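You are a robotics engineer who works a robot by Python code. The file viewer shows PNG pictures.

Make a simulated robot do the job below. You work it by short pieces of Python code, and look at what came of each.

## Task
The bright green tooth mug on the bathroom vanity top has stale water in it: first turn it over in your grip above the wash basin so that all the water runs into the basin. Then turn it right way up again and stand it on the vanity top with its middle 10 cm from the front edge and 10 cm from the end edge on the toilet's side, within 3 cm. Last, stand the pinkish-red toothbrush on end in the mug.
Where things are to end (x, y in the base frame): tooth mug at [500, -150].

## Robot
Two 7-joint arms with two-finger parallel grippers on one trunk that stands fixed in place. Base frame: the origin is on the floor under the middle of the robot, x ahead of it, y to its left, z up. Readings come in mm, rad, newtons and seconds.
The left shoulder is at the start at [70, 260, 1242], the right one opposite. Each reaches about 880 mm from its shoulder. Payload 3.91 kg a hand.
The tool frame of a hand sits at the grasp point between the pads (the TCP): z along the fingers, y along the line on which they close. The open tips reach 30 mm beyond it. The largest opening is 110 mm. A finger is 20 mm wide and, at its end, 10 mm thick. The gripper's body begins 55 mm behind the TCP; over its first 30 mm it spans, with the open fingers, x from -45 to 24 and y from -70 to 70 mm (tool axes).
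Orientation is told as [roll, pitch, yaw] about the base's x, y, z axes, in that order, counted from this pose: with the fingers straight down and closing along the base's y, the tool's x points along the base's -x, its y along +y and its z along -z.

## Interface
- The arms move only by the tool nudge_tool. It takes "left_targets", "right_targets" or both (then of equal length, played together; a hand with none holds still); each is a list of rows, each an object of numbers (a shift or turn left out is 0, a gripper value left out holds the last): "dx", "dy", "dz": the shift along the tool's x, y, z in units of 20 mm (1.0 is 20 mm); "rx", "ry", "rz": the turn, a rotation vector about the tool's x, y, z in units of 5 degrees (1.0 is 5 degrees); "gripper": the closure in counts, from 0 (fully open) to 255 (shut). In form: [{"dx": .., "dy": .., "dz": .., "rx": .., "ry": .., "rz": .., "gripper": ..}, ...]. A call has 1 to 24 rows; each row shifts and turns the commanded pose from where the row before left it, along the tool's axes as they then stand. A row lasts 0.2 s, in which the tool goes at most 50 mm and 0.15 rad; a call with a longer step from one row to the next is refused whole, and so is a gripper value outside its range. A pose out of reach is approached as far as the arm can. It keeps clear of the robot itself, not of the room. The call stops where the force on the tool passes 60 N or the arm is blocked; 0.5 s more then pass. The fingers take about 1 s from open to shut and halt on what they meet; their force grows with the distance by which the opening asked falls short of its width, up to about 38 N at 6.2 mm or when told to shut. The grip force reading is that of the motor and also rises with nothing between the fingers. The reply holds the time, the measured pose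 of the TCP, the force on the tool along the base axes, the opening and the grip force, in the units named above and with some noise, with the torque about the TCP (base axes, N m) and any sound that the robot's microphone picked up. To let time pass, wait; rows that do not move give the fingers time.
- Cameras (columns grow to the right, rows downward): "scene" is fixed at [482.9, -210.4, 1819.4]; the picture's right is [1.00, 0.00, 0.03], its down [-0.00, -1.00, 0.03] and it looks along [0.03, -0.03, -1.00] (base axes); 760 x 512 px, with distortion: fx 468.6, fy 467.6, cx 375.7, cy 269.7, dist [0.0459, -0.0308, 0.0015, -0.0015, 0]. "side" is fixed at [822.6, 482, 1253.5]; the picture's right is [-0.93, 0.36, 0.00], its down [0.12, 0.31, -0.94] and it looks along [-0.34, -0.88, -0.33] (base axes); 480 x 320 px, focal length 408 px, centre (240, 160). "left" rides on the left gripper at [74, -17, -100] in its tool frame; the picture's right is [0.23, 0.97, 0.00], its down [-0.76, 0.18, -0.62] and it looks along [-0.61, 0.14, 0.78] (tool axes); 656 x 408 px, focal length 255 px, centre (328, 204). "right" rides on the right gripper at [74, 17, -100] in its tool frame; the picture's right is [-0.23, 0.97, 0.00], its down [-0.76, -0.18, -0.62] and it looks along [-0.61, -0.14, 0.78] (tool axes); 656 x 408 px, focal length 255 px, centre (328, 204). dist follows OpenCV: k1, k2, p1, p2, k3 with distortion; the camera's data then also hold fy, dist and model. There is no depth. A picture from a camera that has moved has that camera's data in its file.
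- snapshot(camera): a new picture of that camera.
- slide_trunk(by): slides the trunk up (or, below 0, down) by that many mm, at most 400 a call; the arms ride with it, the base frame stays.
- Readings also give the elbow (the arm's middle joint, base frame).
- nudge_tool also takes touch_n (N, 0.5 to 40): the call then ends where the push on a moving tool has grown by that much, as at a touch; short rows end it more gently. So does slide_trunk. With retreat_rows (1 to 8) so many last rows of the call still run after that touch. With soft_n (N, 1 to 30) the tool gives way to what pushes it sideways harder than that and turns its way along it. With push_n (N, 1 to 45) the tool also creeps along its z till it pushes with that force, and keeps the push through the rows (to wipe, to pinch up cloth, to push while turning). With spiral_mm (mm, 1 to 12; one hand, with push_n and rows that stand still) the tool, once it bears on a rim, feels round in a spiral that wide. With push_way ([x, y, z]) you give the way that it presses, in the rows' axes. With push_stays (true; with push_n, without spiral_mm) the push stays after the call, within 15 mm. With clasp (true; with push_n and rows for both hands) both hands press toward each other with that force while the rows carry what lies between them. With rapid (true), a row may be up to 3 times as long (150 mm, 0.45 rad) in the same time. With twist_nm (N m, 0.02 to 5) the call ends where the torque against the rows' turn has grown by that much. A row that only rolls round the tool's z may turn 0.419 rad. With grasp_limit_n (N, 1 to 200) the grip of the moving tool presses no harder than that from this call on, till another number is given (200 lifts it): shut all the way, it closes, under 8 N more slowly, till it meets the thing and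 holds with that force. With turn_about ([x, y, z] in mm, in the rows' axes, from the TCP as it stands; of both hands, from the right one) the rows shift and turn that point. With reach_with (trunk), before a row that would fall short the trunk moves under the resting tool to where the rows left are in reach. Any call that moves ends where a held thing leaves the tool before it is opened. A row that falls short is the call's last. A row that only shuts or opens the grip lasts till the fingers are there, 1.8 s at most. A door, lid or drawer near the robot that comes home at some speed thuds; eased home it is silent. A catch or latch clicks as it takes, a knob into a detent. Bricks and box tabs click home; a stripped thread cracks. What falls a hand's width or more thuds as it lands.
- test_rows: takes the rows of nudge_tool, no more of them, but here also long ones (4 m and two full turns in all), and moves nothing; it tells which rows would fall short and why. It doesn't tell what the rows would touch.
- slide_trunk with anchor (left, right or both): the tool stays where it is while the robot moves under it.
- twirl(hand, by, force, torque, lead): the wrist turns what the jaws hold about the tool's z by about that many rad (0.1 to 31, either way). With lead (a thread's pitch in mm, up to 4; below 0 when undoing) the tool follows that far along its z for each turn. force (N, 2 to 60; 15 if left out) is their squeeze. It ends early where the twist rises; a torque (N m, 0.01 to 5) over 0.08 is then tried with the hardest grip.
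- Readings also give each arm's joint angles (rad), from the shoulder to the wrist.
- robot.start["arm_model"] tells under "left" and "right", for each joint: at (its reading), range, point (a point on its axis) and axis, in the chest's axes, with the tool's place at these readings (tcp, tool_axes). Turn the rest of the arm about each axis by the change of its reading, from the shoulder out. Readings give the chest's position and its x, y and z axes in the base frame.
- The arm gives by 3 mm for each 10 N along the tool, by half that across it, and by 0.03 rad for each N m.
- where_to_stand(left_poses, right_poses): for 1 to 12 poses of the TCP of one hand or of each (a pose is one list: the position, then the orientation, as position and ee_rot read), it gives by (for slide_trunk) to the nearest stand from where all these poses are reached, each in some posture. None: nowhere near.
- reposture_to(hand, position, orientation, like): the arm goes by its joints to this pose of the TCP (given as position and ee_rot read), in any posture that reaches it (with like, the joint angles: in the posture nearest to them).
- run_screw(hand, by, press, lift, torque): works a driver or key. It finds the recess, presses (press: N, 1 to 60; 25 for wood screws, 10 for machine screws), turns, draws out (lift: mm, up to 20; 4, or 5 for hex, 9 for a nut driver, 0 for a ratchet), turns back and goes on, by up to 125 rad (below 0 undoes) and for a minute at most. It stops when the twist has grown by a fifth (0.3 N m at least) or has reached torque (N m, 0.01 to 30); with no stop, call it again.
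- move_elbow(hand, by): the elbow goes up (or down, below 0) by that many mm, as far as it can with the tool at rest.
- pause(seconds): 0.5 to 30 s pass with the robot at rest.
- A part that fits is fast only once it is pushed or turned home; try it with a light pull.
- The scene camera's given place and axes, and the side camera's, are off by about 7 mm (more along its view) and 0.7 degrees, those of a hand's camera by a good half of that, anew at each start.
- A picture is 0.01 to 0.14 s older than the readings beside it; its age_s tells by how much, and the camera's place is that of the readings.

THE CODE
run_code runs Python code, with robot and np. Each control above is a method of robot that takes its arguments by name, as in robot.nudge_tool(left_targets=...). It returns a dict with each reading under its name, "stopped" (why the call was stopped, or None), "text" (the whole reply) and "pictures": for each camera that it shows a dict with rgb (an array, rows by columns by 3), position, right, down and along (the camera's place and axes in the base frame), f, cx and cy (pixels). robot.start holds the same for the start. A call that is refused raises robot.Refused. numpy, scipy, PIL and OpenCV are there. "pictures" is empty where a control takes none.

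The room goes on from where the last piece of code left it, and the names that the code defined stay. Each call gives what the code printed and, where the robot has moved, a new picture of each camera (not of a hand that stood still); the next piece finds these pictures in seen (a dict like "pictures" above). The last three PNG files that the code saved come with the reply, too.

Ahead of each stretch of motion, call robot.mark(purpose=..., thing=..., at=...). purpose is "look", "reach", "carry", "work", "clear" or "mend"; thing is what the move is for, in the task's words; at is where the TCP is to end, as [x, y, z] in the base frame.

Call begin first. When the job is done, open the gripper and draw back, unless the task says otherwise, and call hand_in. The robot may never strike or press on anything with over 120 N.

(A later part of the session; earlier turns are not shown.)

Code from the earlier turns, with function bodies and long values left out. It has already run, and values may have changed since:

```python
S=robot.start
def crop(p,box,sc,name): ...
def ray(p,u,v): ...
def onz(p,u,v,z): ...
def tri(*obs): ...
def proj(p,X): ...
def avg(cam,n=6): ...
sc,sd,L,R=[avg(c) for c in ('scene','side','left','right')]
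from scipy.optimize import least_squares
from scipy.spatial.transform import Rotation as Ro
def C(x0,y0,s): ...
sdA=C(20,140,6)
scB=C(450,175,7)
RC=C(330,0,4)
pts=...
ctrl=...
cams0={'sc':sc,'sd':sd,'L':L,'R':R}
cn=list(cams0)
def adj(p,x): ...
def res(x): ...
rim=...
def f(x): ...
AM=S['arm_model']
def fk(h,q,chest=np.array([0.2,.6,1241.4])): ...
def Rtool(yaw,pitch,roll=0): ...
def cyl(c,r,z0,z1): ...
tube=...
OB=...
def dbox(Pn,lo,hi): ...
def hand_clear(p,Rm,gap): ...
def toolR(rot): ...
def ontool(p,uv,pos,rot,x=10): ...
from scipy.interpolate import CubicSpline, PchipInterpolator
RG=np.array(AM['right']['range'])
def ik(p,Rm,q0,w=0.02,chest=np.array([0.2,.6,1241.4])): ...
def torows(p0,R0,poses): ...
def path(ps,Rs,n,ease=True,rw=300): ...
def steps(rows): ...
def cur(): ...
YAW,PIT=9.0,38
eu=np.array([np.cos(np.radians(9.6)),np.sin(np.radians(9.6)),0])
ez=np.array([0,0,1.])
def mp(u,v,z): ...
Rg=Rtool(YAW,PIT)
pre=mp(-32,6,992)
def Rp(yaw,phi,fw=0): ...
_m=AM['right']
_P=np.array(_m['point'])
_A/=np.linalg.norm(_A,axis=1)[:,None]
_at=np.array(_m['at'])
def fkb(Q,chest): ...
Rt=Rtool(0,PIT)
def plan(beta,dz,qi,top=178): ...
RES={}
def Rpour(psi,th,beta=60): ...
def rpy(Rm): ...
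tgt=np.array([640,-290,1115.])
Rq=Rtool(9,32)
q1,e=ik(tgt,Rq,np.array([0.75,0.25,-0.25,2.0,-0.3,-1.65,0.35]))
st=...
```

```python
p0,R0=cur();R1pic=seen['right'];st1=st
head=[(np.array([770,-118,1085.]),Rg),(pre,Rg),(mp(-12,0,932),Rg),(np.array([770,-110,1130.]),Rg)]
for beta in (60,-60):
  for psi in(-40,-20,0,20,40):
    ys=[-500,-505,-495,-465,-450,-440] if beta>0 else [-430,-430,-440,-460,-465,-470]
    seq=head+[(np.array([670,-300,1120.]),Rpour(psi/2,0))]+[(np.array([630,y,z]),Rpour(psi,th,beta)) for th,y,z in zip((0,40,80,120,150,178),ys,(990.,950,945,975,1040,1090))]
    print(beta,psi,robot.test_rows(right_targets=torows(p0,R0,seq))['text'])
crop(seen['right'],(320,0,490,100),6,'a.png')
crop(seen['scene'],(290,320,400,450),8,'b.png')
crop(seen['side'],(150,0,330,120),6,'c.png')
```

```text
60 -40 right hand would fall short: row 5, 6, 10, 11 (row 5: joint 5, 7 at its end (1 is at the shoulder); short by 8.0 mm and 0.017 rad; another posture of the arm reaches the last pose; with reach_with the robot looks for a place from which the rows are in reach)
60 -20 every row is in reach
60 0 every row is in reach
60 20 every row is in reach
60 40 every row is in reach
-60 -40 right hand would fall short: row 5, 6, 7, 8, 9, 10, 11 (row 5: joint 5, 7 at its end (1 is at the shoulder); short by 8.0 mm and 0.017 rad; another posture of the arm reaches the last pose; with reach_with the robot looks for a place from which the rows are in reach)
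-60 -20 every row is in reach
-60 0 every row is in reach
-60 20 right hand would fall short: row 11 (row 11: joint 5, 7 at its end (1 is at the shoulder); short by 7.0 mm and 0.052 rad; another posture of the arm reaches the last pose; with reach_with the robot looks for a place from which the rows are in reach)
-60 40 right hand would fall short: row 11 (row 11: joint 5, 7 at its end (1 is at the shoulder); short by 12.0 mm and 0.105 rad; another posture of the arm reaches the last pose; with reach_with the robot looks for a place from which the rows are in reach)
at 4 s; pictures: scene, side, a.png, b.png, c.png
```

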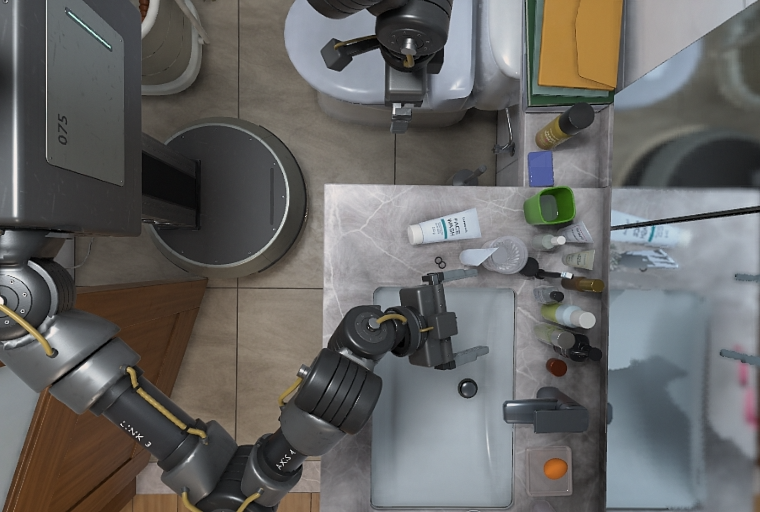

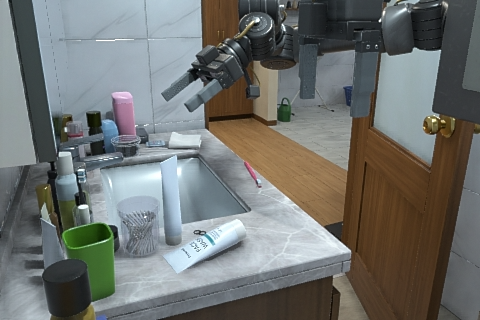

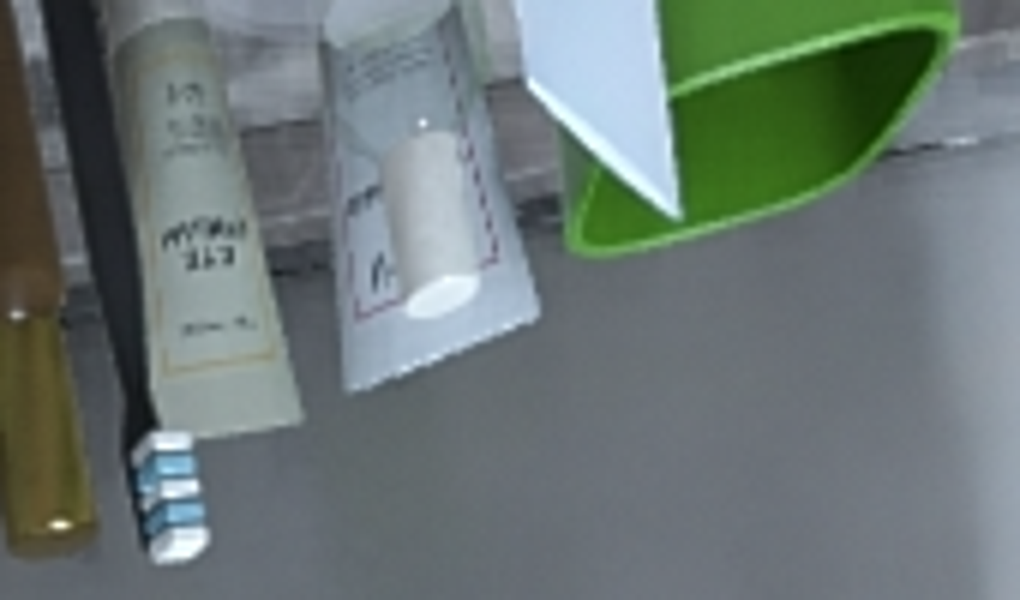

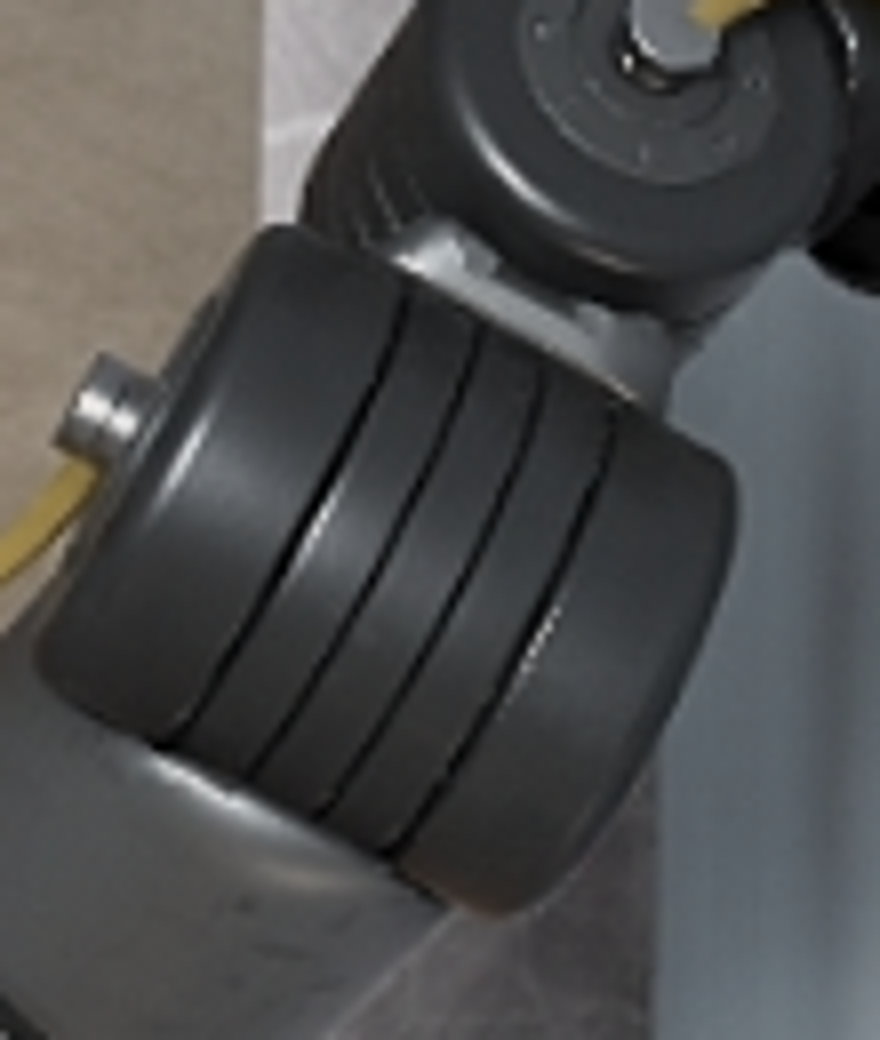

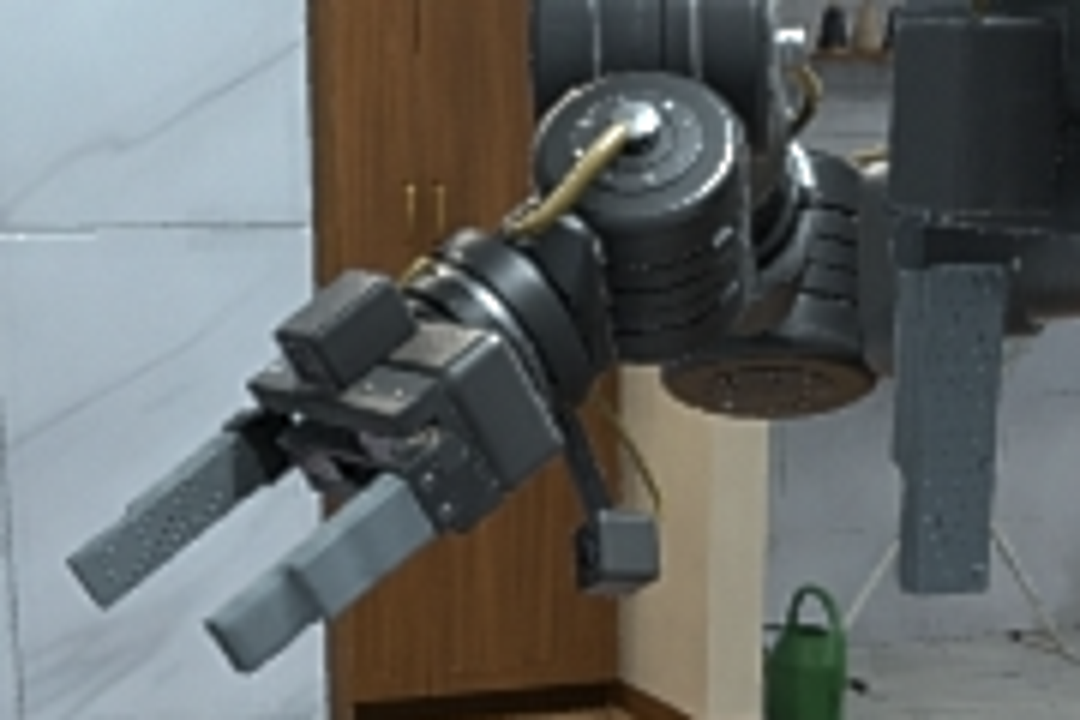

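```python
OB['bottle']=np.r_[cyl((848,-167),16.5,849,917),cyl((848,-167),13,917,925),cyl((848,-167),8.7,925,963)]
def hand_clear(p,Rm,gap):
    g=gap/2
    B={'body':((-24,-59,-107),(24,59,-55)),'blk':((-45,-22,-100),(-24,22,-55)),'cam':((54,-3,-128),(98,37,-85)),'neck':((-35,-35,-160),(35,35,-107)),'j6':((-45,-45,-228),(45,45,-155))}
    for s in(1,-1):
        B['tip%d'%s]=((-10,min(s*g,s*(g+10)),0),(10,max(s*g,s*(g+10)),30))
        B['fin%d'%s]=((-11,min(s*g,s*(g+15)),-62),(11,max(s*g,s*(g+15)),3))
    out={}
    for n,Pn in OB.items():
        T=(Pn-p)@Rm;out[n]=min((round(float(dbox(T,*b).min())),k) for k,b in B.items())
    return out
def minclear(poses,gap):
    o={}
    for i,ps in enumerate(poses):
        for k,v in hand_clear(ps[0],ps[1],gap).items():
            if k not in o or v[0]<o[k][0]: o[k]=v+(i,)
    return o
def show(r): print({k:r[k] for k in r if k.startswith('right') or k in('stopped','time_s','chest position') or 'sound' in k})
pre=mp(-32,3,985)
app=path([p0,(720,-170,1105),(785,-108,1055),pre],[R0,Rtool(9,36),Rg,Rg],12)
print(minclear(app,80))
app=[(p,Rm,min(76,76*(i+1)/6)) for i,(p,Rm) in enumerate(app)]
rows=torows(p0,R0,app);print(steps(rows),robot.test_rows(right_targets=rows)['text'])
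if min(v[0] for k,v in minclear(app,78).items() if k!='bottle')>10:
    st=robot.nudge_tool(right_targets=rows);show(st);print(pre,rpy(Rg))
```

```text
{'jar': (50, 'fin-1', 11), 'tube': (19, 'body', 11), 'bottle': (10, 'tip-1', 11), 'serum': (46, 'tip-1', 11), 'ebrush': (68, 'fin-1', 11), 'spray': (82, 'tip1', 11), 'fw': (83, 'cam', 11), 'cab': (72, 'blk', 9), 'tap': (210, 'tip-1', 0)}
(np.float64(35.574549881063945), np.float64(0.014896772004221862)) every row is in reach
{'stopped': None, 'time_s': 7.0, 'right_position': [814.6, -103.2, 987.3], 'right_ee_rot': [0.001, -0.908, 0.155], 'right_force': [-0.2, -0.2, -0.4], 'right_moment': [0.02, 0.05, -0.01], 'right_finger_gap': 76.8, 'right_finger_force': 0.2, 'right_joint angles': [1.292, 0.213, -1.283, 0.976, -0.604, -0.663, 1.623], 'right_elbow': [433.9, -312.3, 1148.2], "right joints allow a turn about the tool's z of": [3.316, -5.585], 'chest position': [-0.5, 0.2, 1241.7]}
[ 813.648 -102.879  985.   ] [-0.    -0.908  0.157]
at 7 s; pictures: scene, right, side
```

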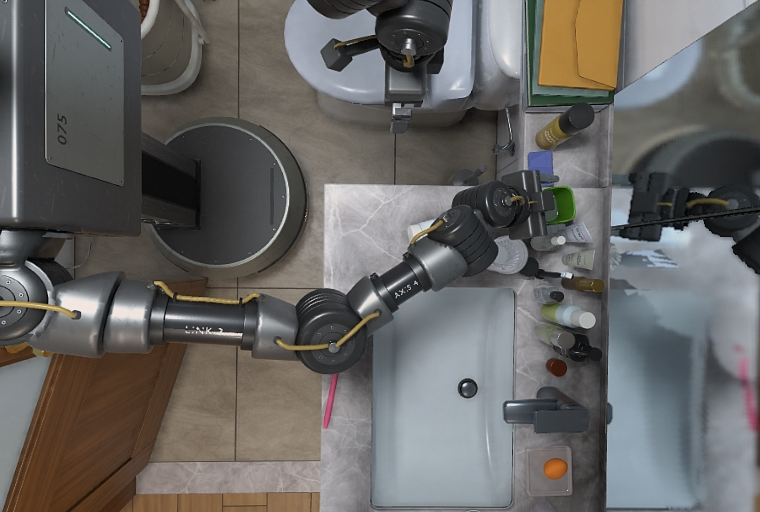

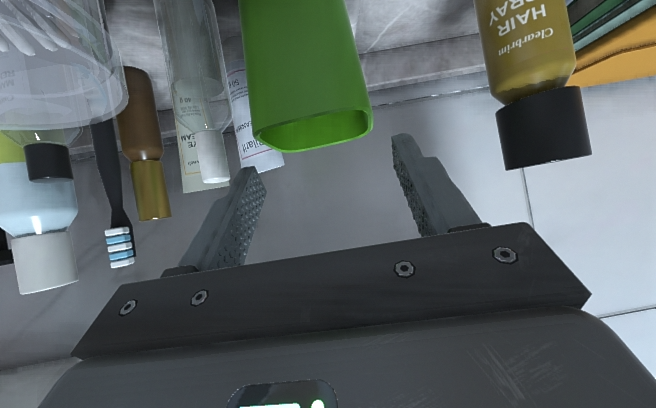

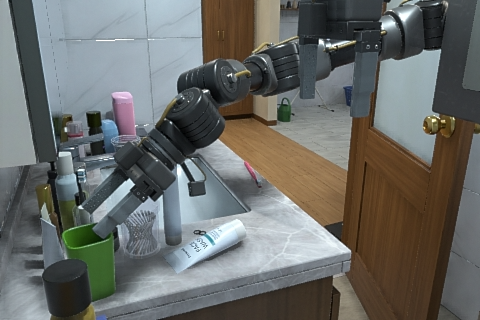

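```python
st2=st;R2=avg('right',4);sd2=avg('side',4);sc3=avg('scene',4)
crop(R2,(150,40,450,230),4,'a.png')
crop(sd2,(40,160,200,280),7,'b.png')
crop(sc3,(300,330,380,440),9,'c.png')
```

```text
at 7 s; pictures: a.png, b.png, c.png
```

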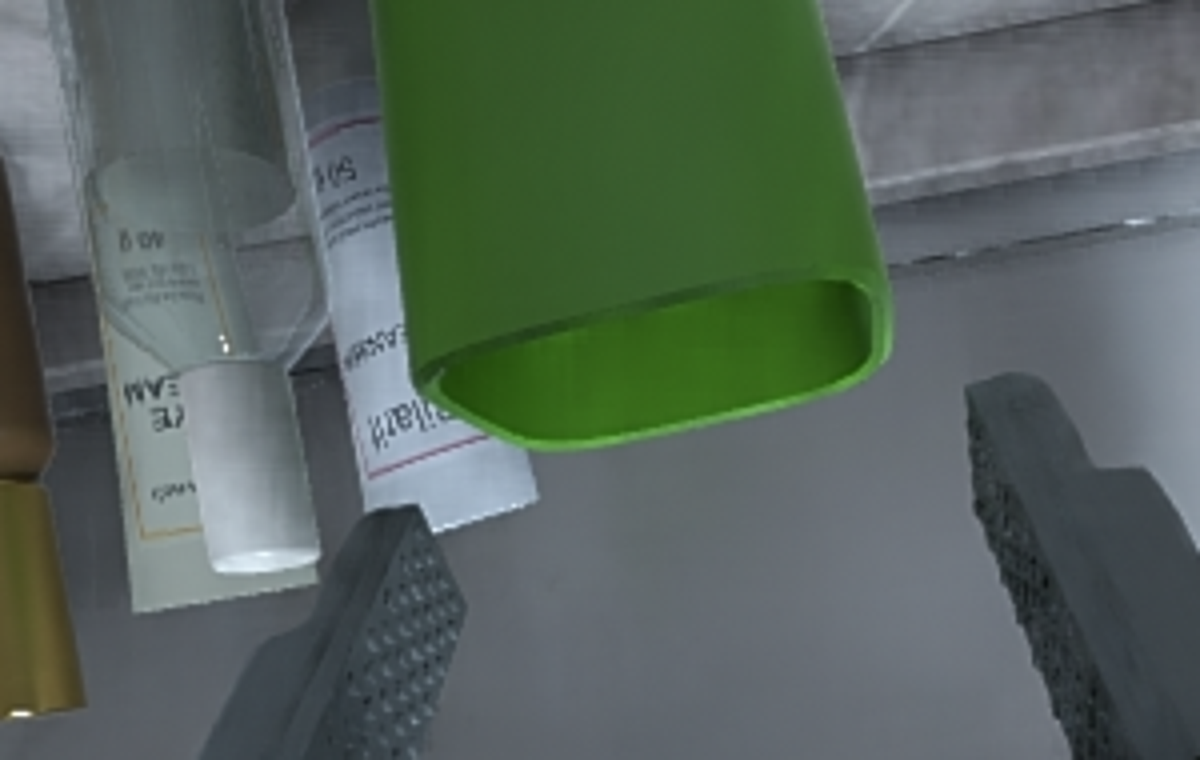

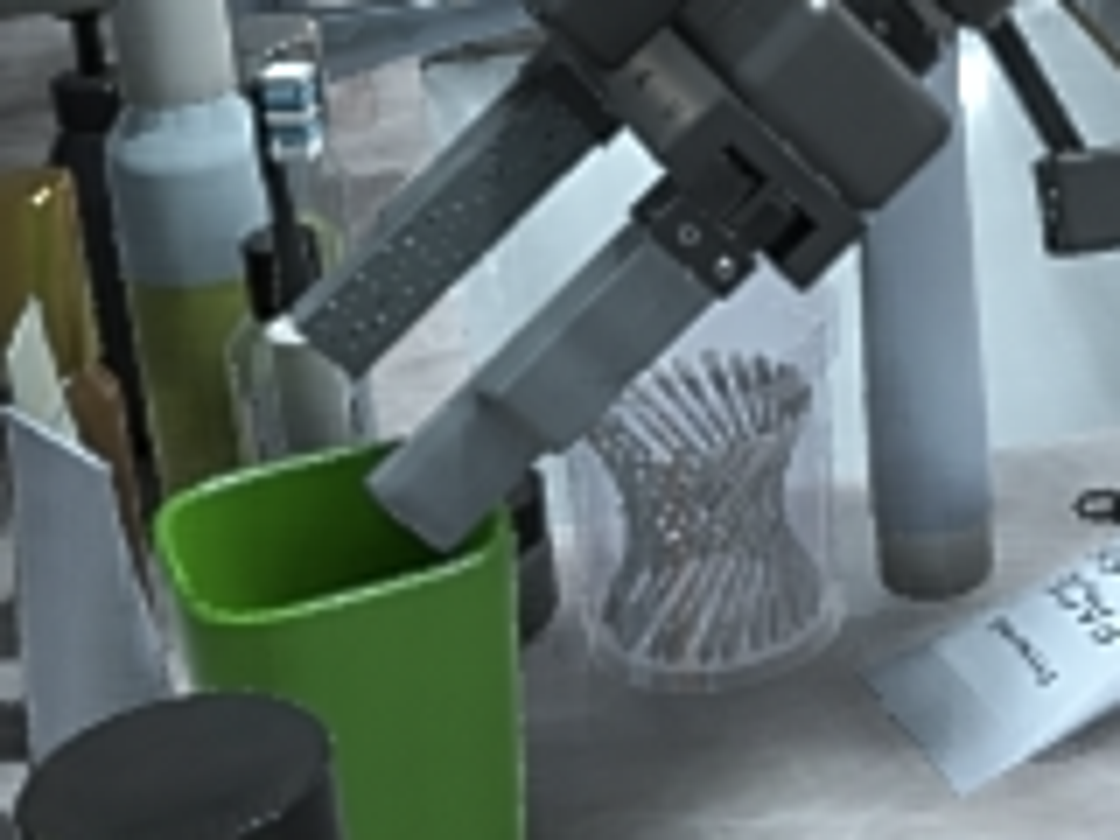

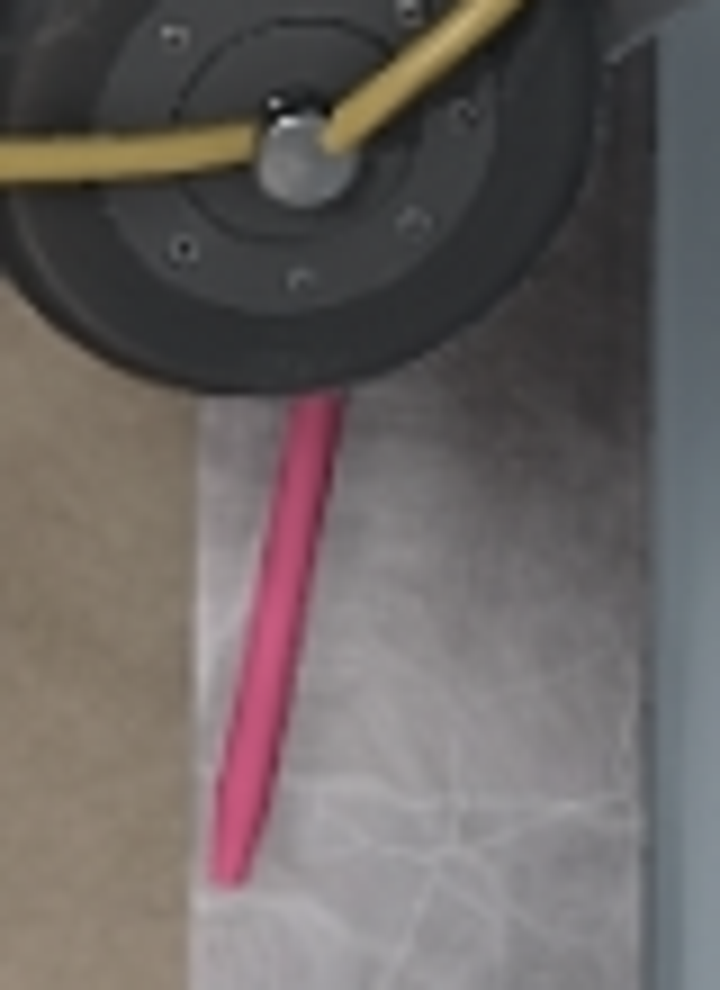

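```python
R2A=C(150,40,4);R1A=C(320,0,6);RF=C(120,110,3);sd2B=C(40,160,7);sd1C=C(150,0,6);sc3C=C(300,330,9)
pts['cap'][0].update(R2=R2A(266,563),R1=R1A(442,295))
pts['s1'][0].update(R2=R2A(539,497),R1=R1A(542,317))
pts['s2'][0].update(R1=R1A(347,394))
pts['t1'][0].update(R1=R1A(682,222));pts['t2'][0].update(R1=R1A(525,86))
pts['gold'][0].update(R1=R1A(52,538),R2=(154,217.5))
pts['eye']=({'sc':scB(1015,523),'sd':sdA(148,371),'R1':R1A(304,423),'R2':R2A(319,582)},0)
pts['eye2']=({'sc':scB(998,667),'R2':R2A(133,612)},0)
pts['tail'][0].update(sc=sc3C(228,885))
HV={'R':(R,S),'R1':(R1pic,st1),'R2':(R2,st2)}
def pose(s): return np.array(s['right_position'],float),toolR(s['right_ee_rot'])
def adjh(p,s,x):
    Rm=pose(s)[1];return adj(p,np.r_[Rm@x[:3],Rm@x[3:]])
def TW(s,v): p,Rm=pose(s);return p+Rm@np.array(v,float)
ctrl2=ctrl+[('R',RC(373,517),TW(S,(10,55,30)),1),('R',RC(374,645),TW(S,(-10,55,30)),1),('R',RF(323,184),TW(S,(10,-55,30)),1),('R',RF(367,260),TW(S,(-10,-55,30)),1),
('R2',R2A(965,386),TW(st2,(10,38.4,30)),1),('R2',R2A(974,505),TW(st2,(-10,38.4,30)),1),('R2',R2A(416,503),TW(st2,(10,-38.4,30)),1),('R2',R2A(467,608),TW(st2,(-10,-38.4,30)),1),
('sd',sd2B(355,378),TW(st2,(10,-38.4,30)),1),('sd',sd2B(297,329),TW(st2,(-10,-38.4,30)),1),('sd',sd2B(445,554),TW(st2,(10,46,30)),1),('sd',sd2B(365,483),TW(st2,(-10,38.4,30)),1),
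('sd',sd1C(105,609),TW(st1,(10,-55,30)),1),('sd',sd1C(243,673),TW(st1,(10,63,30)),1)]
names=list(pts)
def mk(x):
    cs={c:adj(cams0[c],x[6*i:6*i+6]) for i,c in enumerate(cn[:3])}
    for k,(p,s) in HV.items(): cs[k]=adjh(p,s,x[18:24])
    return cs
cs=mk(np.zeros(24));X0=np.array([tri(*[(cs[c],*uv) for c,uv in pts[n][0].items()])[0] for n in names])
def res(x):
    cs=mk(x);zc=x[24];X=x[25:].reshape(-1,3);r=[]
    for i in range(4):
        s=1 if i<2 else .55
        r+=list(x[6*i:6*i+3]/(6*s))+list(x[6*i+3:6*i+6]/(0.009*s))
    for n,Y in zip(names,X):
        for c,uv in pts[n][0].items(): r+=list((proj(cs[c],Y)[0]-uv)/0.5)
        if pts[n][1]: r.append((Y[2]-zc)/.3)
    for c,uv,Y,s in ctrl2: r+=list((proj(cs[c],Y)[0]-uv)/np.array(s))
    return np.array(r)
o=least_squares(res,np.r_[np.zeros(24),848,X0.ravel()],loss='soft_l1',x_scale='jac')
x=o.x;print(o.cost,x[:24].reshape(4,6),x[24]);cs=mk(x);HX=x[18:24].copy();CX=x[:24].reshape(4,6).copy();zc=x[24]
W=dict(zip(names,x[25:].reshape(-1,3)));Sc,Sd=cs['sc'],cs['sd']
for n in ('corner','cap','s1','t1','jar','mug','head','tail'): print(n,W[n].round(1),{c:(proj(cs[c],W[n])[0]-uv).round(1).tolist() for c,uv in pts[n][0].items()})
print([(c,(proj(cs[c],Y)[0]-uv).round(1).tolist()) for c,uv,Y,s in ctrl2])
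# rim fit in all views
obs=[(Sc,scB(*q)) for q in rim]+[(cs['R2'],R2A(*q)) for q in[(414,388),(470,423),(540,451),(620,447),(740,423),(850,390),(889,355),(891,300)]]+[(Sd,sdA(*q)) for q in[(251,575),(275,545),(350,514),(470,493),(520,503),(560,565)]]+[(cs['R1'],R1A(*q)) for q in[(566,245),(600,257),(720,233),(850,180),(930,85),(961,25)]]
def outline(x,n=720):
    t=np.linspace(0,2*np.pi,n);r=x[3]/(abs(np.cos(t))**x[5]+abs(np.sin(t))**x[5])**(1/x[5])
    return np.stack([x[0]+r*np.cos(t+x[2]),x[1]+r*np.sin(t+x[2]),0*t+x[4]],1)
def dline(U,uv):
    a=U[:-1];d=U[1:]-a;t=np.clip(((uv-a)*d).sum(1)/(d*d).sum(1),0,1);e=uv-a-t[:,None]*d;i=np.argmin((e*e).sum(1));return (d[i,0]*e[i,1]-d[i,1]*e[i,0])/np.linalg.norm(d[i])
o=least_squares(lambda x:[dline(proj(c,outline(x)),np.array(uv)) for c,uv in obs],[845.7,-100.5,.168,34.5,945,3.8],x_scale=[1,1,.02,1,1,.2]);MX=o.x;print(MX,np.degrees(MX[2]),o.fun.round(1))
p,Rm=pose(st2);print('mug in tool',(np.r_[MX[:2],MX[4]]-p)@Rm,'cap',(W['cap']-p)@Rm)
for q in [(328,315),(288,368),(105,320),(320,555)]:
    o_,d=ray(cs['R2'],*R2A(*q));t=((W['cap']-o_)[:2]@d[:2])/(d[:2]@d[:2]);Y=o_+t*d;print(q,Y.round(1),((Y-p)@Rm)[1])
```

```text
56.0623911962686 [[-0.463 -2.87   4.384  0.014  0.004  0.012]
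 [ 3.5    4.835  1.597  0.002 -0.004  0.002]
 [-2.535 -1.036  6.491  0.001  0.001  0.002]
 [-1.592  2.252  1.057 -0.001  0.002  0.   ]] 848.4934601995151
corner [402.6 -50.5 848.5] {'sc': [0.1, 0.0], 'sd': [0.1, -0.1]}
cap [ 849.4 -166.7  964. ] {'sc': [0.3, 0.0], 'sd': [0.1, -0.5], 'R2': [-0.1, -0.5], 'R1': [0.2, 0.5]}
s1 [ 891.5 -128.9  954. ] {'sc': [-0.3, -0.2], 'sd': [-0.1, 0.2], 'R2': [0.0, 0.3], 'R1': [-0.2, -0.2]}
t1 [ 717.9 -184.1 1016.4] {'sc': [-0.2, 0.2], 'sd': [0.1, -0.5], 'L': [0.2, 0.8], 'R1': [-0.1, -0.2]}
jar [ 760.4 -194.6  937.9] {'sc': [0.1, 0.0], 'sd': [0.1, 0.0]}
mug [847.1 -99.4 945.9] {'sc': [0.1, 0.0], 'sd': [0.1, 0.0]}
head [ 439.4 -390.5  861.7] {'sc': [0.0, 0.5], 'R': [0.2, -0.0], 'sd': [0.1, 0.1]}
tail [ 410.3 -555.1  855.6] {'R': [0.0, 0.1], 'sd': [0.3, 0.0], 'sc': [-0.0, 0.1]}
[('sd', [0.2, 0.3]), ('sd', [0.6, 0.7]), ('sd', [0.1, -0.2]), ('sd', [0.0, 0.1]), ('sc', [-1.9, 0.3]), ('sc', [0.2, 0.5]), ('R', [-2.5, 0.2]), ('R', [-2.5, 1.2]), ('R', [0.2, -0.6]), ('R', [0.3, 0.7]), ('R2', [-0.3, -0.9]), ('R2', [0.1, 1.4]), ('R2', [1.7, -1.4]), ('R2', [1.8, -0.0]), ('sd', [1.1, 0.4]), ('sd', [-0.0, 0.1]), ('sd', [0.4, -1.1]), ('sd', [0.3, -1.0]), ('sd', [0.7, 0.6]), ('sd', [0.9, 1.0])]
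[846.709 -99.999   0.174  33.709 948.132   4.041] 9.955580627753358 [ 0.5  0.6  0.6  0.6  0.3 -0.3 -0.2 -0.1 -0.   0.7  0.8  0.6  0.3  0.6  0.6  0.5 -0.5 -1.3  0.   1.1  1.5  0.5 -0.4 -0.6  0.4 -0.9  0.2 -0.5 -0.4  0.2  0.4
 -0.4  0.3 -0.4 -0.8  0.1]
mug in tool [11.051 -1.844 49.496] cap [  3.277 -68.161  33.679]
(328, 315) [ 853.8 -151.9  926.4] -54.24568907897137
(288, 368) [ 852.1 -159.   934.2] -60.99034457681888
(105, 320) [ 842.2 -180.8  926.1] -80.93901603084018
(320, 555) [ 852.  -159.2  964. ] -61.18478419000663
at 7 s; pictures: none, as the robot has not moved
```

```python
M=MX[:2].copy()
OB['bottle']=np.r_[cyl((849.4,-166.7),15,849,926),cyl((849.4,-166.7),11.5,926,930),cyl((849.4,-166.7),8.2,930,964)]
OB['jar']=cyl((760.4,-194.6),36,849,939);OB['tube']=tube+[1.2,.5,1]
p0,R0=cur()
G=mp(-12,0,932);G=G-((G-p0)@R0[:,1])*R0[:,1];print(G)
dn=path([p0,(p0+G)/2+eu*3,G],[R0,R0,R0],7)
c=minclear(dn,76.8);print(c)
st=robot.nudge_tool(right_targets=torows(p0,R0,dn),touch_n=4);show(st)
```

```text
[ 834.567 -100.029  932.001]
{'jar': (8, 'body', 6), 'tube': (17, 'body', 1), 'bottle': (1, 'fin-1', 6), 'serum': (20, 'tip-1', 6), 'ebrush': (66, 'body', 6), 'spray': (76, 'tip1', 5), 'fw': (44, 'cam', 6), 'cab': (81, 'blk', 0), 'tap': (299, 'body', 5)}
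{'stopped': None, 'time_s': 9.8, 'right_position': [835.0, -101.1, 930.0], 'right_ee_rot': [0.001, -0.908, 0.155], 'right_force': [0.8, 0.4, -0.1], 'right_moment': [0.0, -0.01, 0.04], 'right_finger_gap': 76.8, 'right_finger_force': 0.1, 'right_joint angles': [1.241, 0.108, -1.332, 0.705, -0.44, -0.515, 1.496], 'right_elbow': [430.3, -268.9, 1124.8], "right joints allow a turn about the tool's z of": [3.491, -5.585], 'chest position': [-0.5, 0.2, 1241.7]}
at 10 s; pictures: scene, right, side
```

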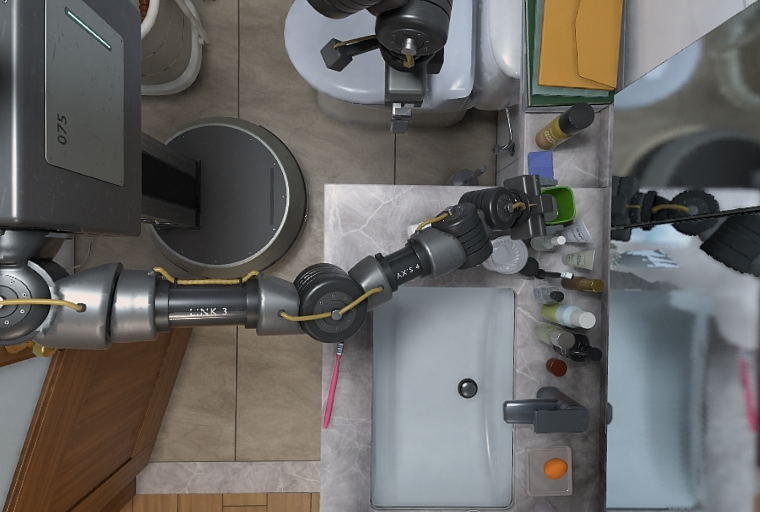

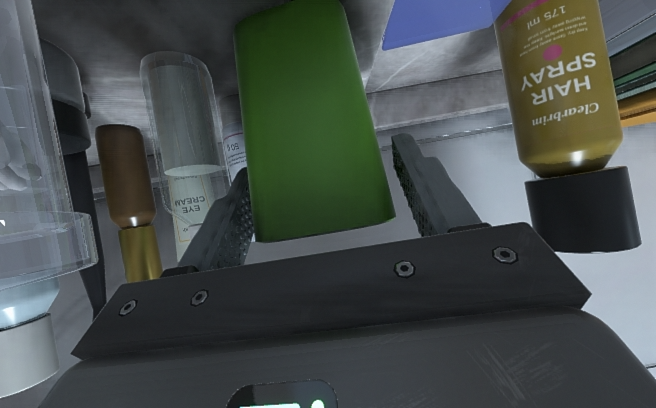

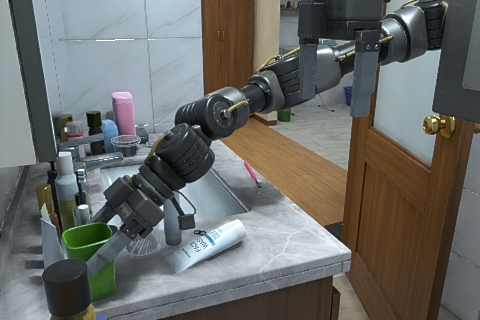

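```python
st=robot.nudge_tool(right_targets=[{'gripper':255}],grasp_limit_n=25);show(st);stG=st
```

```text
{'stopped': None, 'time_s': 10.8, 'right_position': [835.3, -101.5, 929.8], 'right_ee_rot': [0.001, -0.909, 0.152], 'right_force': [-0.7, -1.0, 1.1], 'right_mean force': [-0.11, -0.51, -0.16], 'right_moment': [0.0, -0.02, -0.03], 'right_finger_gap': 66.2, 'right_finger_force': 23.1, 'right_joint angles': [1.241, 0.106, -1.332, 0.702, -0.438, -0.511, 1.494], 'right_elbow': [430.2, -268.8, 1126.4], "right joints allow a turn about the tool's z of": [3.491, -5.585], 'chest position': [-0.7, 0.1, 1241.7]}
at 11 s; pictures: scene, right, side
```

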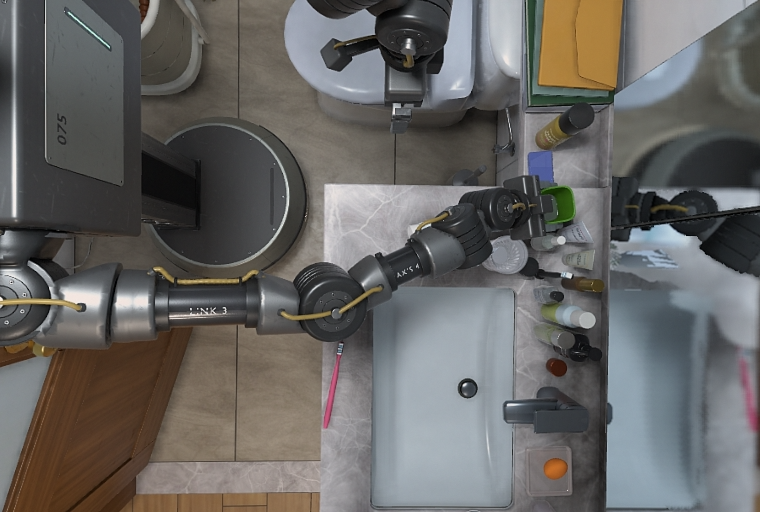

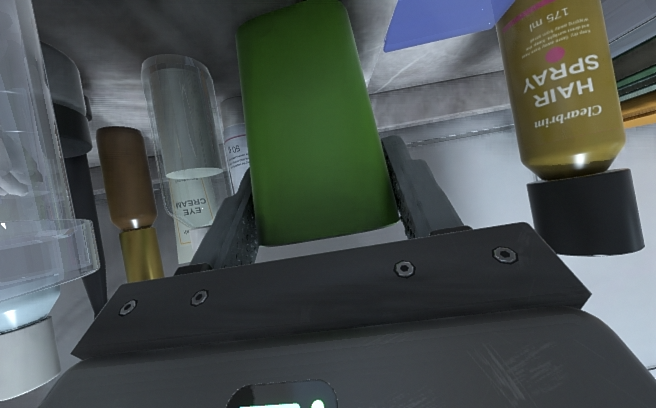

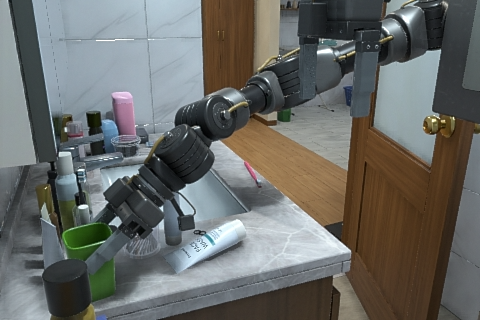

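```python
p0,R0=cur();RGp=avg('right',3)
mugT=(np.r_[M,948]-p0)@R0; mugT[1]=0; upT=ez@R0;print(mugT,upT)
def mugclear(poses):
    o={}
    for i,ps in enumerate(poses):
        p,Rm=ps[:2];Rmug=Rm@Rt.T
        for k,Pn in OB.items():
            d=round(float(dbox((Pn-p-Rm@mugT)@Rmug,(-34,-34,-99),(34,34,0)).min()))
            if k not in o or d<o[k][0]: o[k]=(d,i)
    return o
def pourpose(psi,th,beta=60):
    Rm=Rpour(psi,th,beta);b=np.radians(beta);lipT=mugT+np.array([38*np.cos(b),38*np.sin(b),0])@Rt
    z=PchipInterpolator([0,40,80,100,120,150,180],[985,955,945,950,978,1045,1100])(th)
    lip=Rm@lipT;return np.array([640-lip[0],-480-lip[1],z]),Rm
for psi in(-10,0,10,20):
    e=pourpose(psi,0)
    car=path([p0,(828,-98,990),(782,-100,1080),(735,-165,1132),(680,-290,1128),(635,-440,1050),e[0]],[R0,R0,R0,R0,Rtool((9+psi)/2,38),e[1],e[1]],24)
    pour=[pourpose(psi,t) for t in (30,60,90,120,150,180,150,120,90,45,0)]
    print(psi,robot.test_rows(right_targets=torows(p0,R0,car))['text'],robot.test_rows(right_targets=torows(p0,R0,car[2::3]+pour+[(np.array([489,-153,930.]),Rtool(15,38))]))['text'])
print(minclear(car,66),mugclear(car),steps(torows(p0,R0,car)),e[0])
```

```text
[-21.428   0.     -2.109] [-0.789  0.001 -0.615]
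-10 every row is in reach every row is in reach
0 every row is in reach every row is in reach
10 every row is in reach every row is in reach
20 every row is in reach every row is in reach
{'jar': (16, 'body', 0), 'tube': (21, 'j6', 0), 'bottle': (7, 'fin-1', 0), 'serum': (20, 'tip-1', 0), 'ebrush': (66, 'body', 0), 'spray': (80, 'tip1', 2), 'fw': (51, 'cam', 0), 'cab': (58, 'blk', 3), 'tap': (100, 'tip-1', 22)} {'jar': (36, 3), 'tube': (33, 8), 'bottle': (19, 0), 'serum': (5, 0), 'ebrush': (78, 8), 'spray': (85, 2), 'fw': (136, 2), 'cab': (31, 5), 'tap': (70, 19)} (np.float64(34.03019128366275), np.float64(0.022486634667803068)) [ 622.566 -521.366  985.   ]
at 11 s; pictures: scene, side
```

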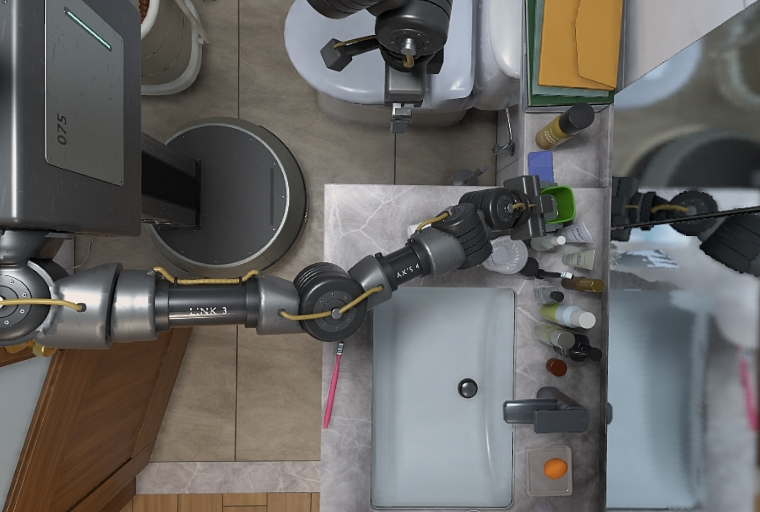

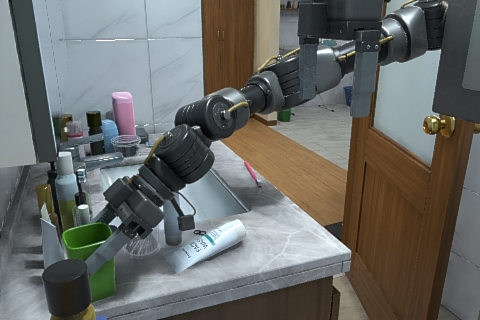

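```python
PSI=9
e=pourpose(PSI,0)
car=path([p0,(828,-97,990),(780,-100,1080),(733,-165,1133),(678,-290,1128),(635,-440,1050),e[0]],[R0,R0,R0,R0,e[1],e[1],e[1]],24)
robot.mark(purpose='carry',thing='tooth mug',at=e[0].round().tolist())
st=robot.nudge_tool(right_targets=torows(p0,R0,car));show(st);print(e[0])
```

```text
{'stopped': None, 'time_s': 16.6, 'right_position': [616.8, -517.3, 985.7], 'right_ee_rot': [-0.002, -0.912, 0.161], 'right_force': [0.2, 0.1, -2.6], 'right_moment': [0.0, 0.01, 0.01], 'right_finger_gap': 66.2, 'right_finger_force': 21.8, 'right_joint angles': [0.894, 1.278, -1.002, 1.658, -0.565, -0.241, 1.515], 'right_elbow': [186.5, -613.4, 1169.1], "right joints allow a turn about the tool's z of": [1.571, -4.538], 'chest position': [-0.1, 0.1, 1241.8]}
[ 614.994 -517.28   985.   ]
at 17 s; pictures: scene, right, side
```

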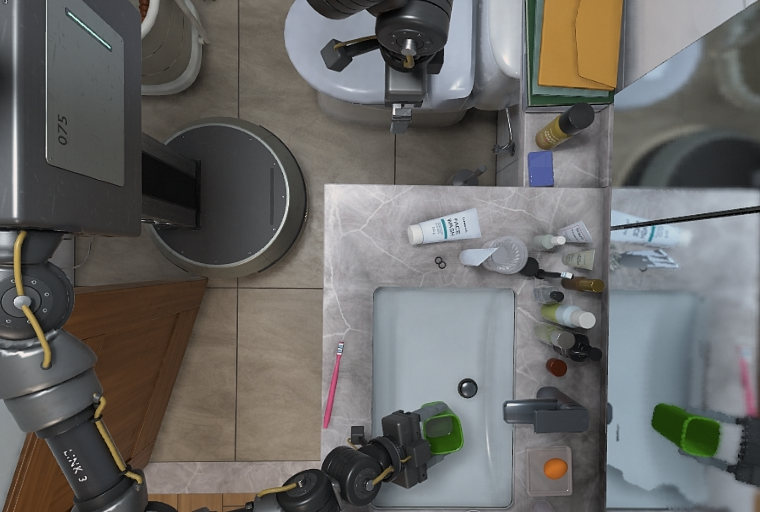

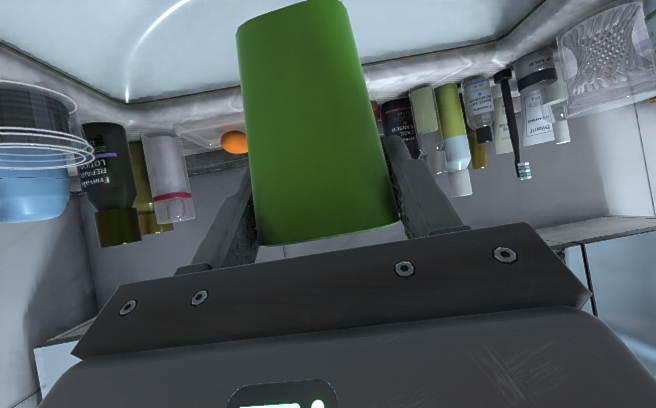

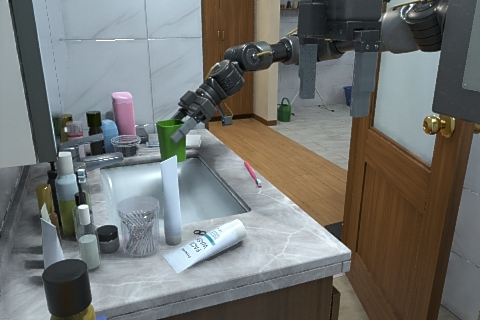

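```python
p0,R0=cur();off=p0-pourpose(PSI,0)[0]
ths=[3,9,16,23,30,37,43,48,52,56,60,63,66,69,72,75,78,82,86,90,95,100,105,110]
pour=[(p+off,Rm) for p,Rm in (pourpose(PSI,t) for t in ths)]
rows=torows(p0,R0,pour);t=robot.test_rows(right_targets=rows)['text'];print(steps(rows),t,mugclear(pour)['tap'])
q=np.array(st['right_joint angles'])
for th in range(15,181,15):
    p,Rm=pourpose(PSI,th);q,e_=ik(p,Rm,q);a=fk('right',q);print(th,p.round(),q.round(2),round(e_,3),a[2][3].round(),a[2][4].round(),a[2][5].round(),'cam',(p+Rm@[80,17,-105]).round())
if 'every' in t:
    robot.mark(purpose='work',thing='tooth mug',at=pour[-1][0].round().tolist())
    st=robot.nudge_tool(right_targets=rows);show(st)
```

```text
(np.float64(8.246699710209704), np.float64(0.1787330911134477)) every row is in reach (5, 16)
15 [ 623. -525.  971.] [ 0.99  1.23 -1.06  1.56 -0.71 -0.21  1.2 ] 0.0 [ 206. -607. 1171.] [ 436. -571. 1156.] [ 488. -546. 1103.] cam [ 494. -554.  986.]
30 [ 635. -528.  960.] [ 1.07  1.18 -1.14  1.47 -0.75 -0.19  0.82] 0.0 [ 225. -599. 1171.] [ 457. -571. 1154.] [ 507. -548. 1099.] cam [ 518. -584.  987.]
45 [ 647. -524.  953.] [ 1.1   1.16 -1.21  1.44 -0.69 -0.18  0.44] 0.0 [ 233. -595. 1170.] [ 464. -567. 1143.] [ 516. -545. 1089.] cam [ 546. -603.  991.]
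60 [ 654. -516.  948.] [ 1.07  1.17 -1.26  1.47 -0.52 -0.18  0.1 ] 0.0 [ 228. -596. 1166.] [ 455. -562. 1120.] [ 511. -539. 1071.] cam [ 567. -607.  993.]
75 [ 653. -508.  945.] [ 1.    1.2  -1.31  1.52 -0.26 -0.2  -0.21] 0.0 [ 214. -600. 1158.] [ 434. -558. 1088.] [ 495. -533. 1048.] cam [ 574. -602.  995.]
90 [ 648. -499.  946.] [ 0.9   1.21 -1.35  1.57  0.04 -0.2  -0.5 ] 0.0 [ 201. -603. 1147.] [ 408. -553. 1049.] [ 475. -527. 1021.] cam [ 569. -594.  998.]
105 [ 639. -492.  954.] [ 0.81  1.2  -1.38  1.59  0.35 -0.18 -0.77] 0.0 [ 192. -602. 1132.] [ 384. -546. 1010.] [ 456. -521.  996.] cam [ 556. -583. 1003.]
120 [ 629. -485.  978.] [ 0.74  1.19 -1.39  1.6   0.62 -0.14 -1.02] 0.0 [ 187. -599. 1120.] [ 367. -536.  984.] [ 442. -515.  984.] cam [ 538. -571. 1022.]
135 [ 619. -478. 1010.] [ 0.69  1.16 -1.39  1.61  0.84 -0.08 -1.25] 0.0 [ 187. -595. 1108.] [ 360. -525.  966.] [ 434. -507.  981.] cam [ 519. -558. 1045.]
150 [ 611. -470. 1045.] [ 0.67  1.13 -1.38  1.6   1.02 -0.02 -1.49] 0.0 [ 193. -588. 1097.] [ 363. -511.  955.] [ 434. -498.  981.] cam [ 501. -540. 1069.]
165 [ 606. -462. 1074.] [ 0.67  1.07 -1.37  1.57  1.17  0.05 -1.73] 0.0 [ 205. -577. 1083.] [ 374. -495.  944.] [ 442. -488.  980.] cam [ 486. -518. 1086.]
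180 [ 605. -452. 1100.] [ 0.7   1.01 -1.37  1.52  1.28  0.1  -1.99] 0.0 [ 221. -563. 1072.] [ 394. -478.  938.] [ 457. -476.  983.] cam [ 477. -490. 1098.]
Traceback (most recent call last):
  File "code23", line 11, in <module>
    st=robot.nudge_tool(right_targets=rows);show(st)
Refused: row 3 steps farther than a row can; nothing moved
at 17 s; pictures: scene, side
```

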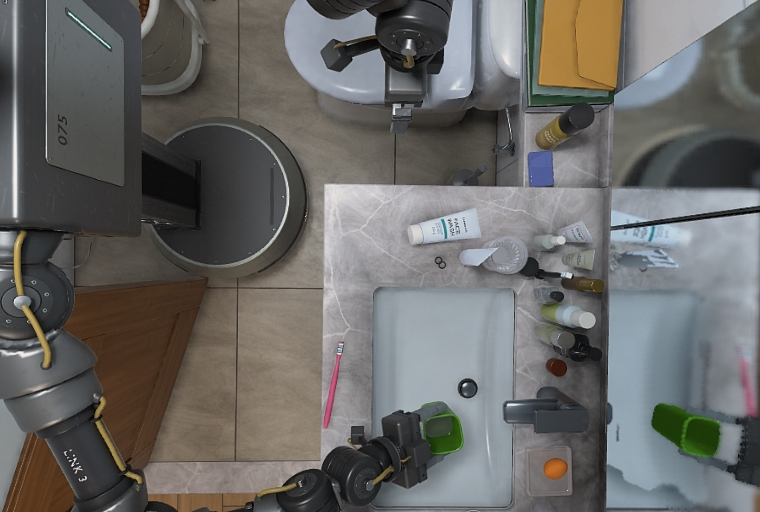

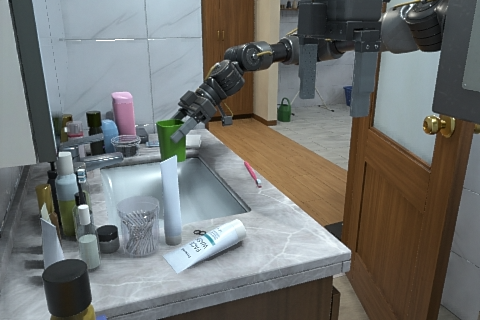

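```python
psiF=PchipInterpolator([0,50,90,130,180],[9,-10,-14,-8,3]);lxF=PchipInterpolator([0,50,100,180],[640,622,622,640])
def pp(th):
    p,Rm=pourpose(float(psiF(th)),th);return p+[lxF(th)-640,0,0],Rm
ths=[3,9,15,21,27,33,39,45,50,54,58,61,64,67,70,73,76,79,82,86,90,95,100,105]
pour=[(p+off,Rm) for p,Rm in map(pp,ths)]
rows=torows(p0,R0,pour);t=robot.test_rows(right_targets=rows)['text'];print(steps(rows),t)
allp=[pp(t) for t in range(10,181,10)];print(mugclear(allp),minclear(allp,66)['tap'],robot.test_rows(right_targets=torows(p0,R0,allp))['text'])
q=np.array(st['right_joint angles'])
for th in range(15,181,15):
    p,Rm=pp(th);q,e_=ik(p,Rm,q);a=fk('right',q);print(th,p.round(),q.round(2),round(e_,3),a[2][3].round(),a[2][4].round(),a[2][5].round(),'axis',(Rm@upT).round(2))
```

```text
(np.float64(6.58731646956027), np.float64(0.1328226468850872)) every row is in reach
{'jar': (230, 12), 'tube': (206, 15), 'bottle': (323, 11), 'serum': (375, 11), 'ebrush': (268, 17), 'spray': (497, 16), 'fw': (275, 12), 'cab': (180, 12), 'tap': (53, 8)} (83, 'tip-1', 6) every row is in reach
15 [ 609. -522.  971.] [ 0.96  1.25 -1.05  1.67 -0.71 -0.37  1.35] 0.0 [ 197. -610. 1172.] [ 424. -555. 1156.] [ 473. -526. 1103.] axis [0.07 0.25 0.97]
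30 [ 610. -525.  960.] [ 1.01  1.22 -1.1   1.65 -0.78 -0.46  1.11] 0.0 [ 210. -605. 1171.] [ 436. -544. 1155.] [ 480. -514. 1099.] axis [0.07 0.5  0.87]
45 [ 615. -524.  953.] [ 1.03  1.2  -1.16  1.66 -0.74 -0.53  0.79] 0.0 [ 216. -602. 1168.] [ 439. -534. 1144.] [ 484. -503. 1089.] axis [-0.05  0.71  0.71]
60 [ 622. -519.  948.] [ 1.02  1.2  -1.23  1.69 -0.57 -0.62  0.44] 0.0 [ 215. -601. 1164.] [ 432. -525. 1122.] [ 480. -490. 1071.] axis [-0.22  0.84  0.5 ]
75 [ 624. -511.  945.] [ 0.97  1.21 -1.32  1.74 -0.27 -0.73  0.06] 0.0 [ 209. -602. 1156.] [ 414. -513. 1087.] [ 468. -474. 1048.] axis [-0.37  0.89  0.26]
90 [ 622. -501.  946.] [ 0.9   1.2  -1.42  1.78  0.17 -0.79 -0.39] 0.0 [ 204. -600. 1142.] [ 389. -500. 1040.] [ 452. -459. 1021.] axis [-0.47  0.88 -0.  ]
105 [ 617. -491.  954.] [ 0.83  1.16 -1.5   1.77  0.62 -0.74 -0.87] 0.0 [ 204. -593. 1121.] [ 367. -485.  993.] [ 436. -450.  996.] axis [-0.52  0.81 -0.26]
120 [ 612. -481.  978.] [ 0.78  1.13 -1.54  1.76  0.92 -0.6  -1.23] 0.0 [ 205. -587. 1106.] [ 354. -475.  965.] [ 425. -448.  984.] axis [-0.52  0.69 -0.5 ]
135 [ 607. -472. 1010.] [ 0.76  1.1  -1.55  1.74  1.12 -0.45 -1.5 ] 0.0 [ 208. -582. 1096.] [ 352. -469.  951.] [ 421. -449.  981.] axis [-0.45  0.55 -0.71]
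150 [ 604. -464. 1045.] [ 0.76  1.07 -1.55  1.7   1.25 -0.3  -1.71] 0.0 [ 214. -576. 1090.] [ 359. -465.  944.] [ 426. -451.  981.] axis [-0.32  0.39 -0.87]
165 [ 604. -456. 1074.] [ 0.78  1.03 -1.56  1.62  1.34 -0.16 -1.9 ] 0.0 [ 226. -568. 1084.] [ 375. -464.  937.] [ 439. -454.  980.] axis [-0.16  0.2  -0.97]
180 [ 608. -449. 1100.] [ 0.81  0.98 -1.56  1.53  1.41 -0.04 -2.08] 0.0 [ 241. -557. 1080.] [ 398. -463.  934.] [ 458. -457.  983.] axis [ 0. -0. -1.]
at 17 s; pictures: scene, side
```

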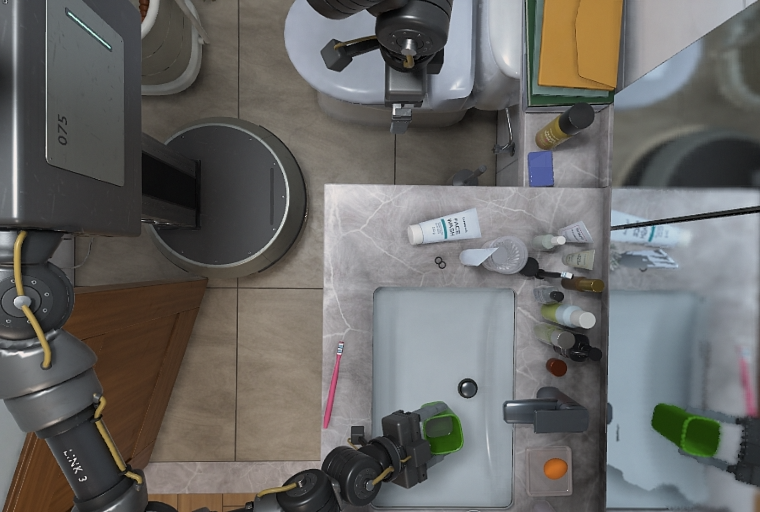

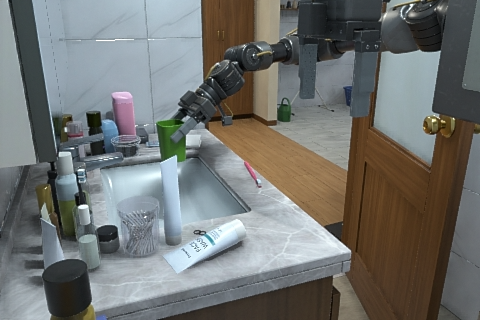

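```python
robot.mark(purpose='work',thing='tooth mug',at=pour[-1][0].round().tolist())
st=robot.nudge_tool(right_targets=rows);show(st);print(np.degrees(np.arccos((cur()[1]@upT)[2])))
crop(avg('side',2),(90,70,290,230),5,'a.png')
```

```text
{'stopped': None, 'time_s': 21.9, 'right_position': [619.2, -489.3, 956.4], 'right_ee_rot': [-1.308, 0.523, 1.485], 'right_force': [0.0, 0.3, -0.9], 'right_moment': [0.02, 0.01, -0.02], 'right_finger_gap': 66.0, 'right_finger_force': 21.4, 'right_joint angles': [0.85, 1.157, -1.522, 1.775, 0.614, -0.745, -0.857], 'right_elbow': [206.6, -593.7, 1126.0], "right joints allow a turn about the tool's z of": [6.283, -2.269], 'chest position': [-0.0, 0.4, 1242.1]}
104.84739269383962
at 22 s; pictures: scene, right, side, a.png
```

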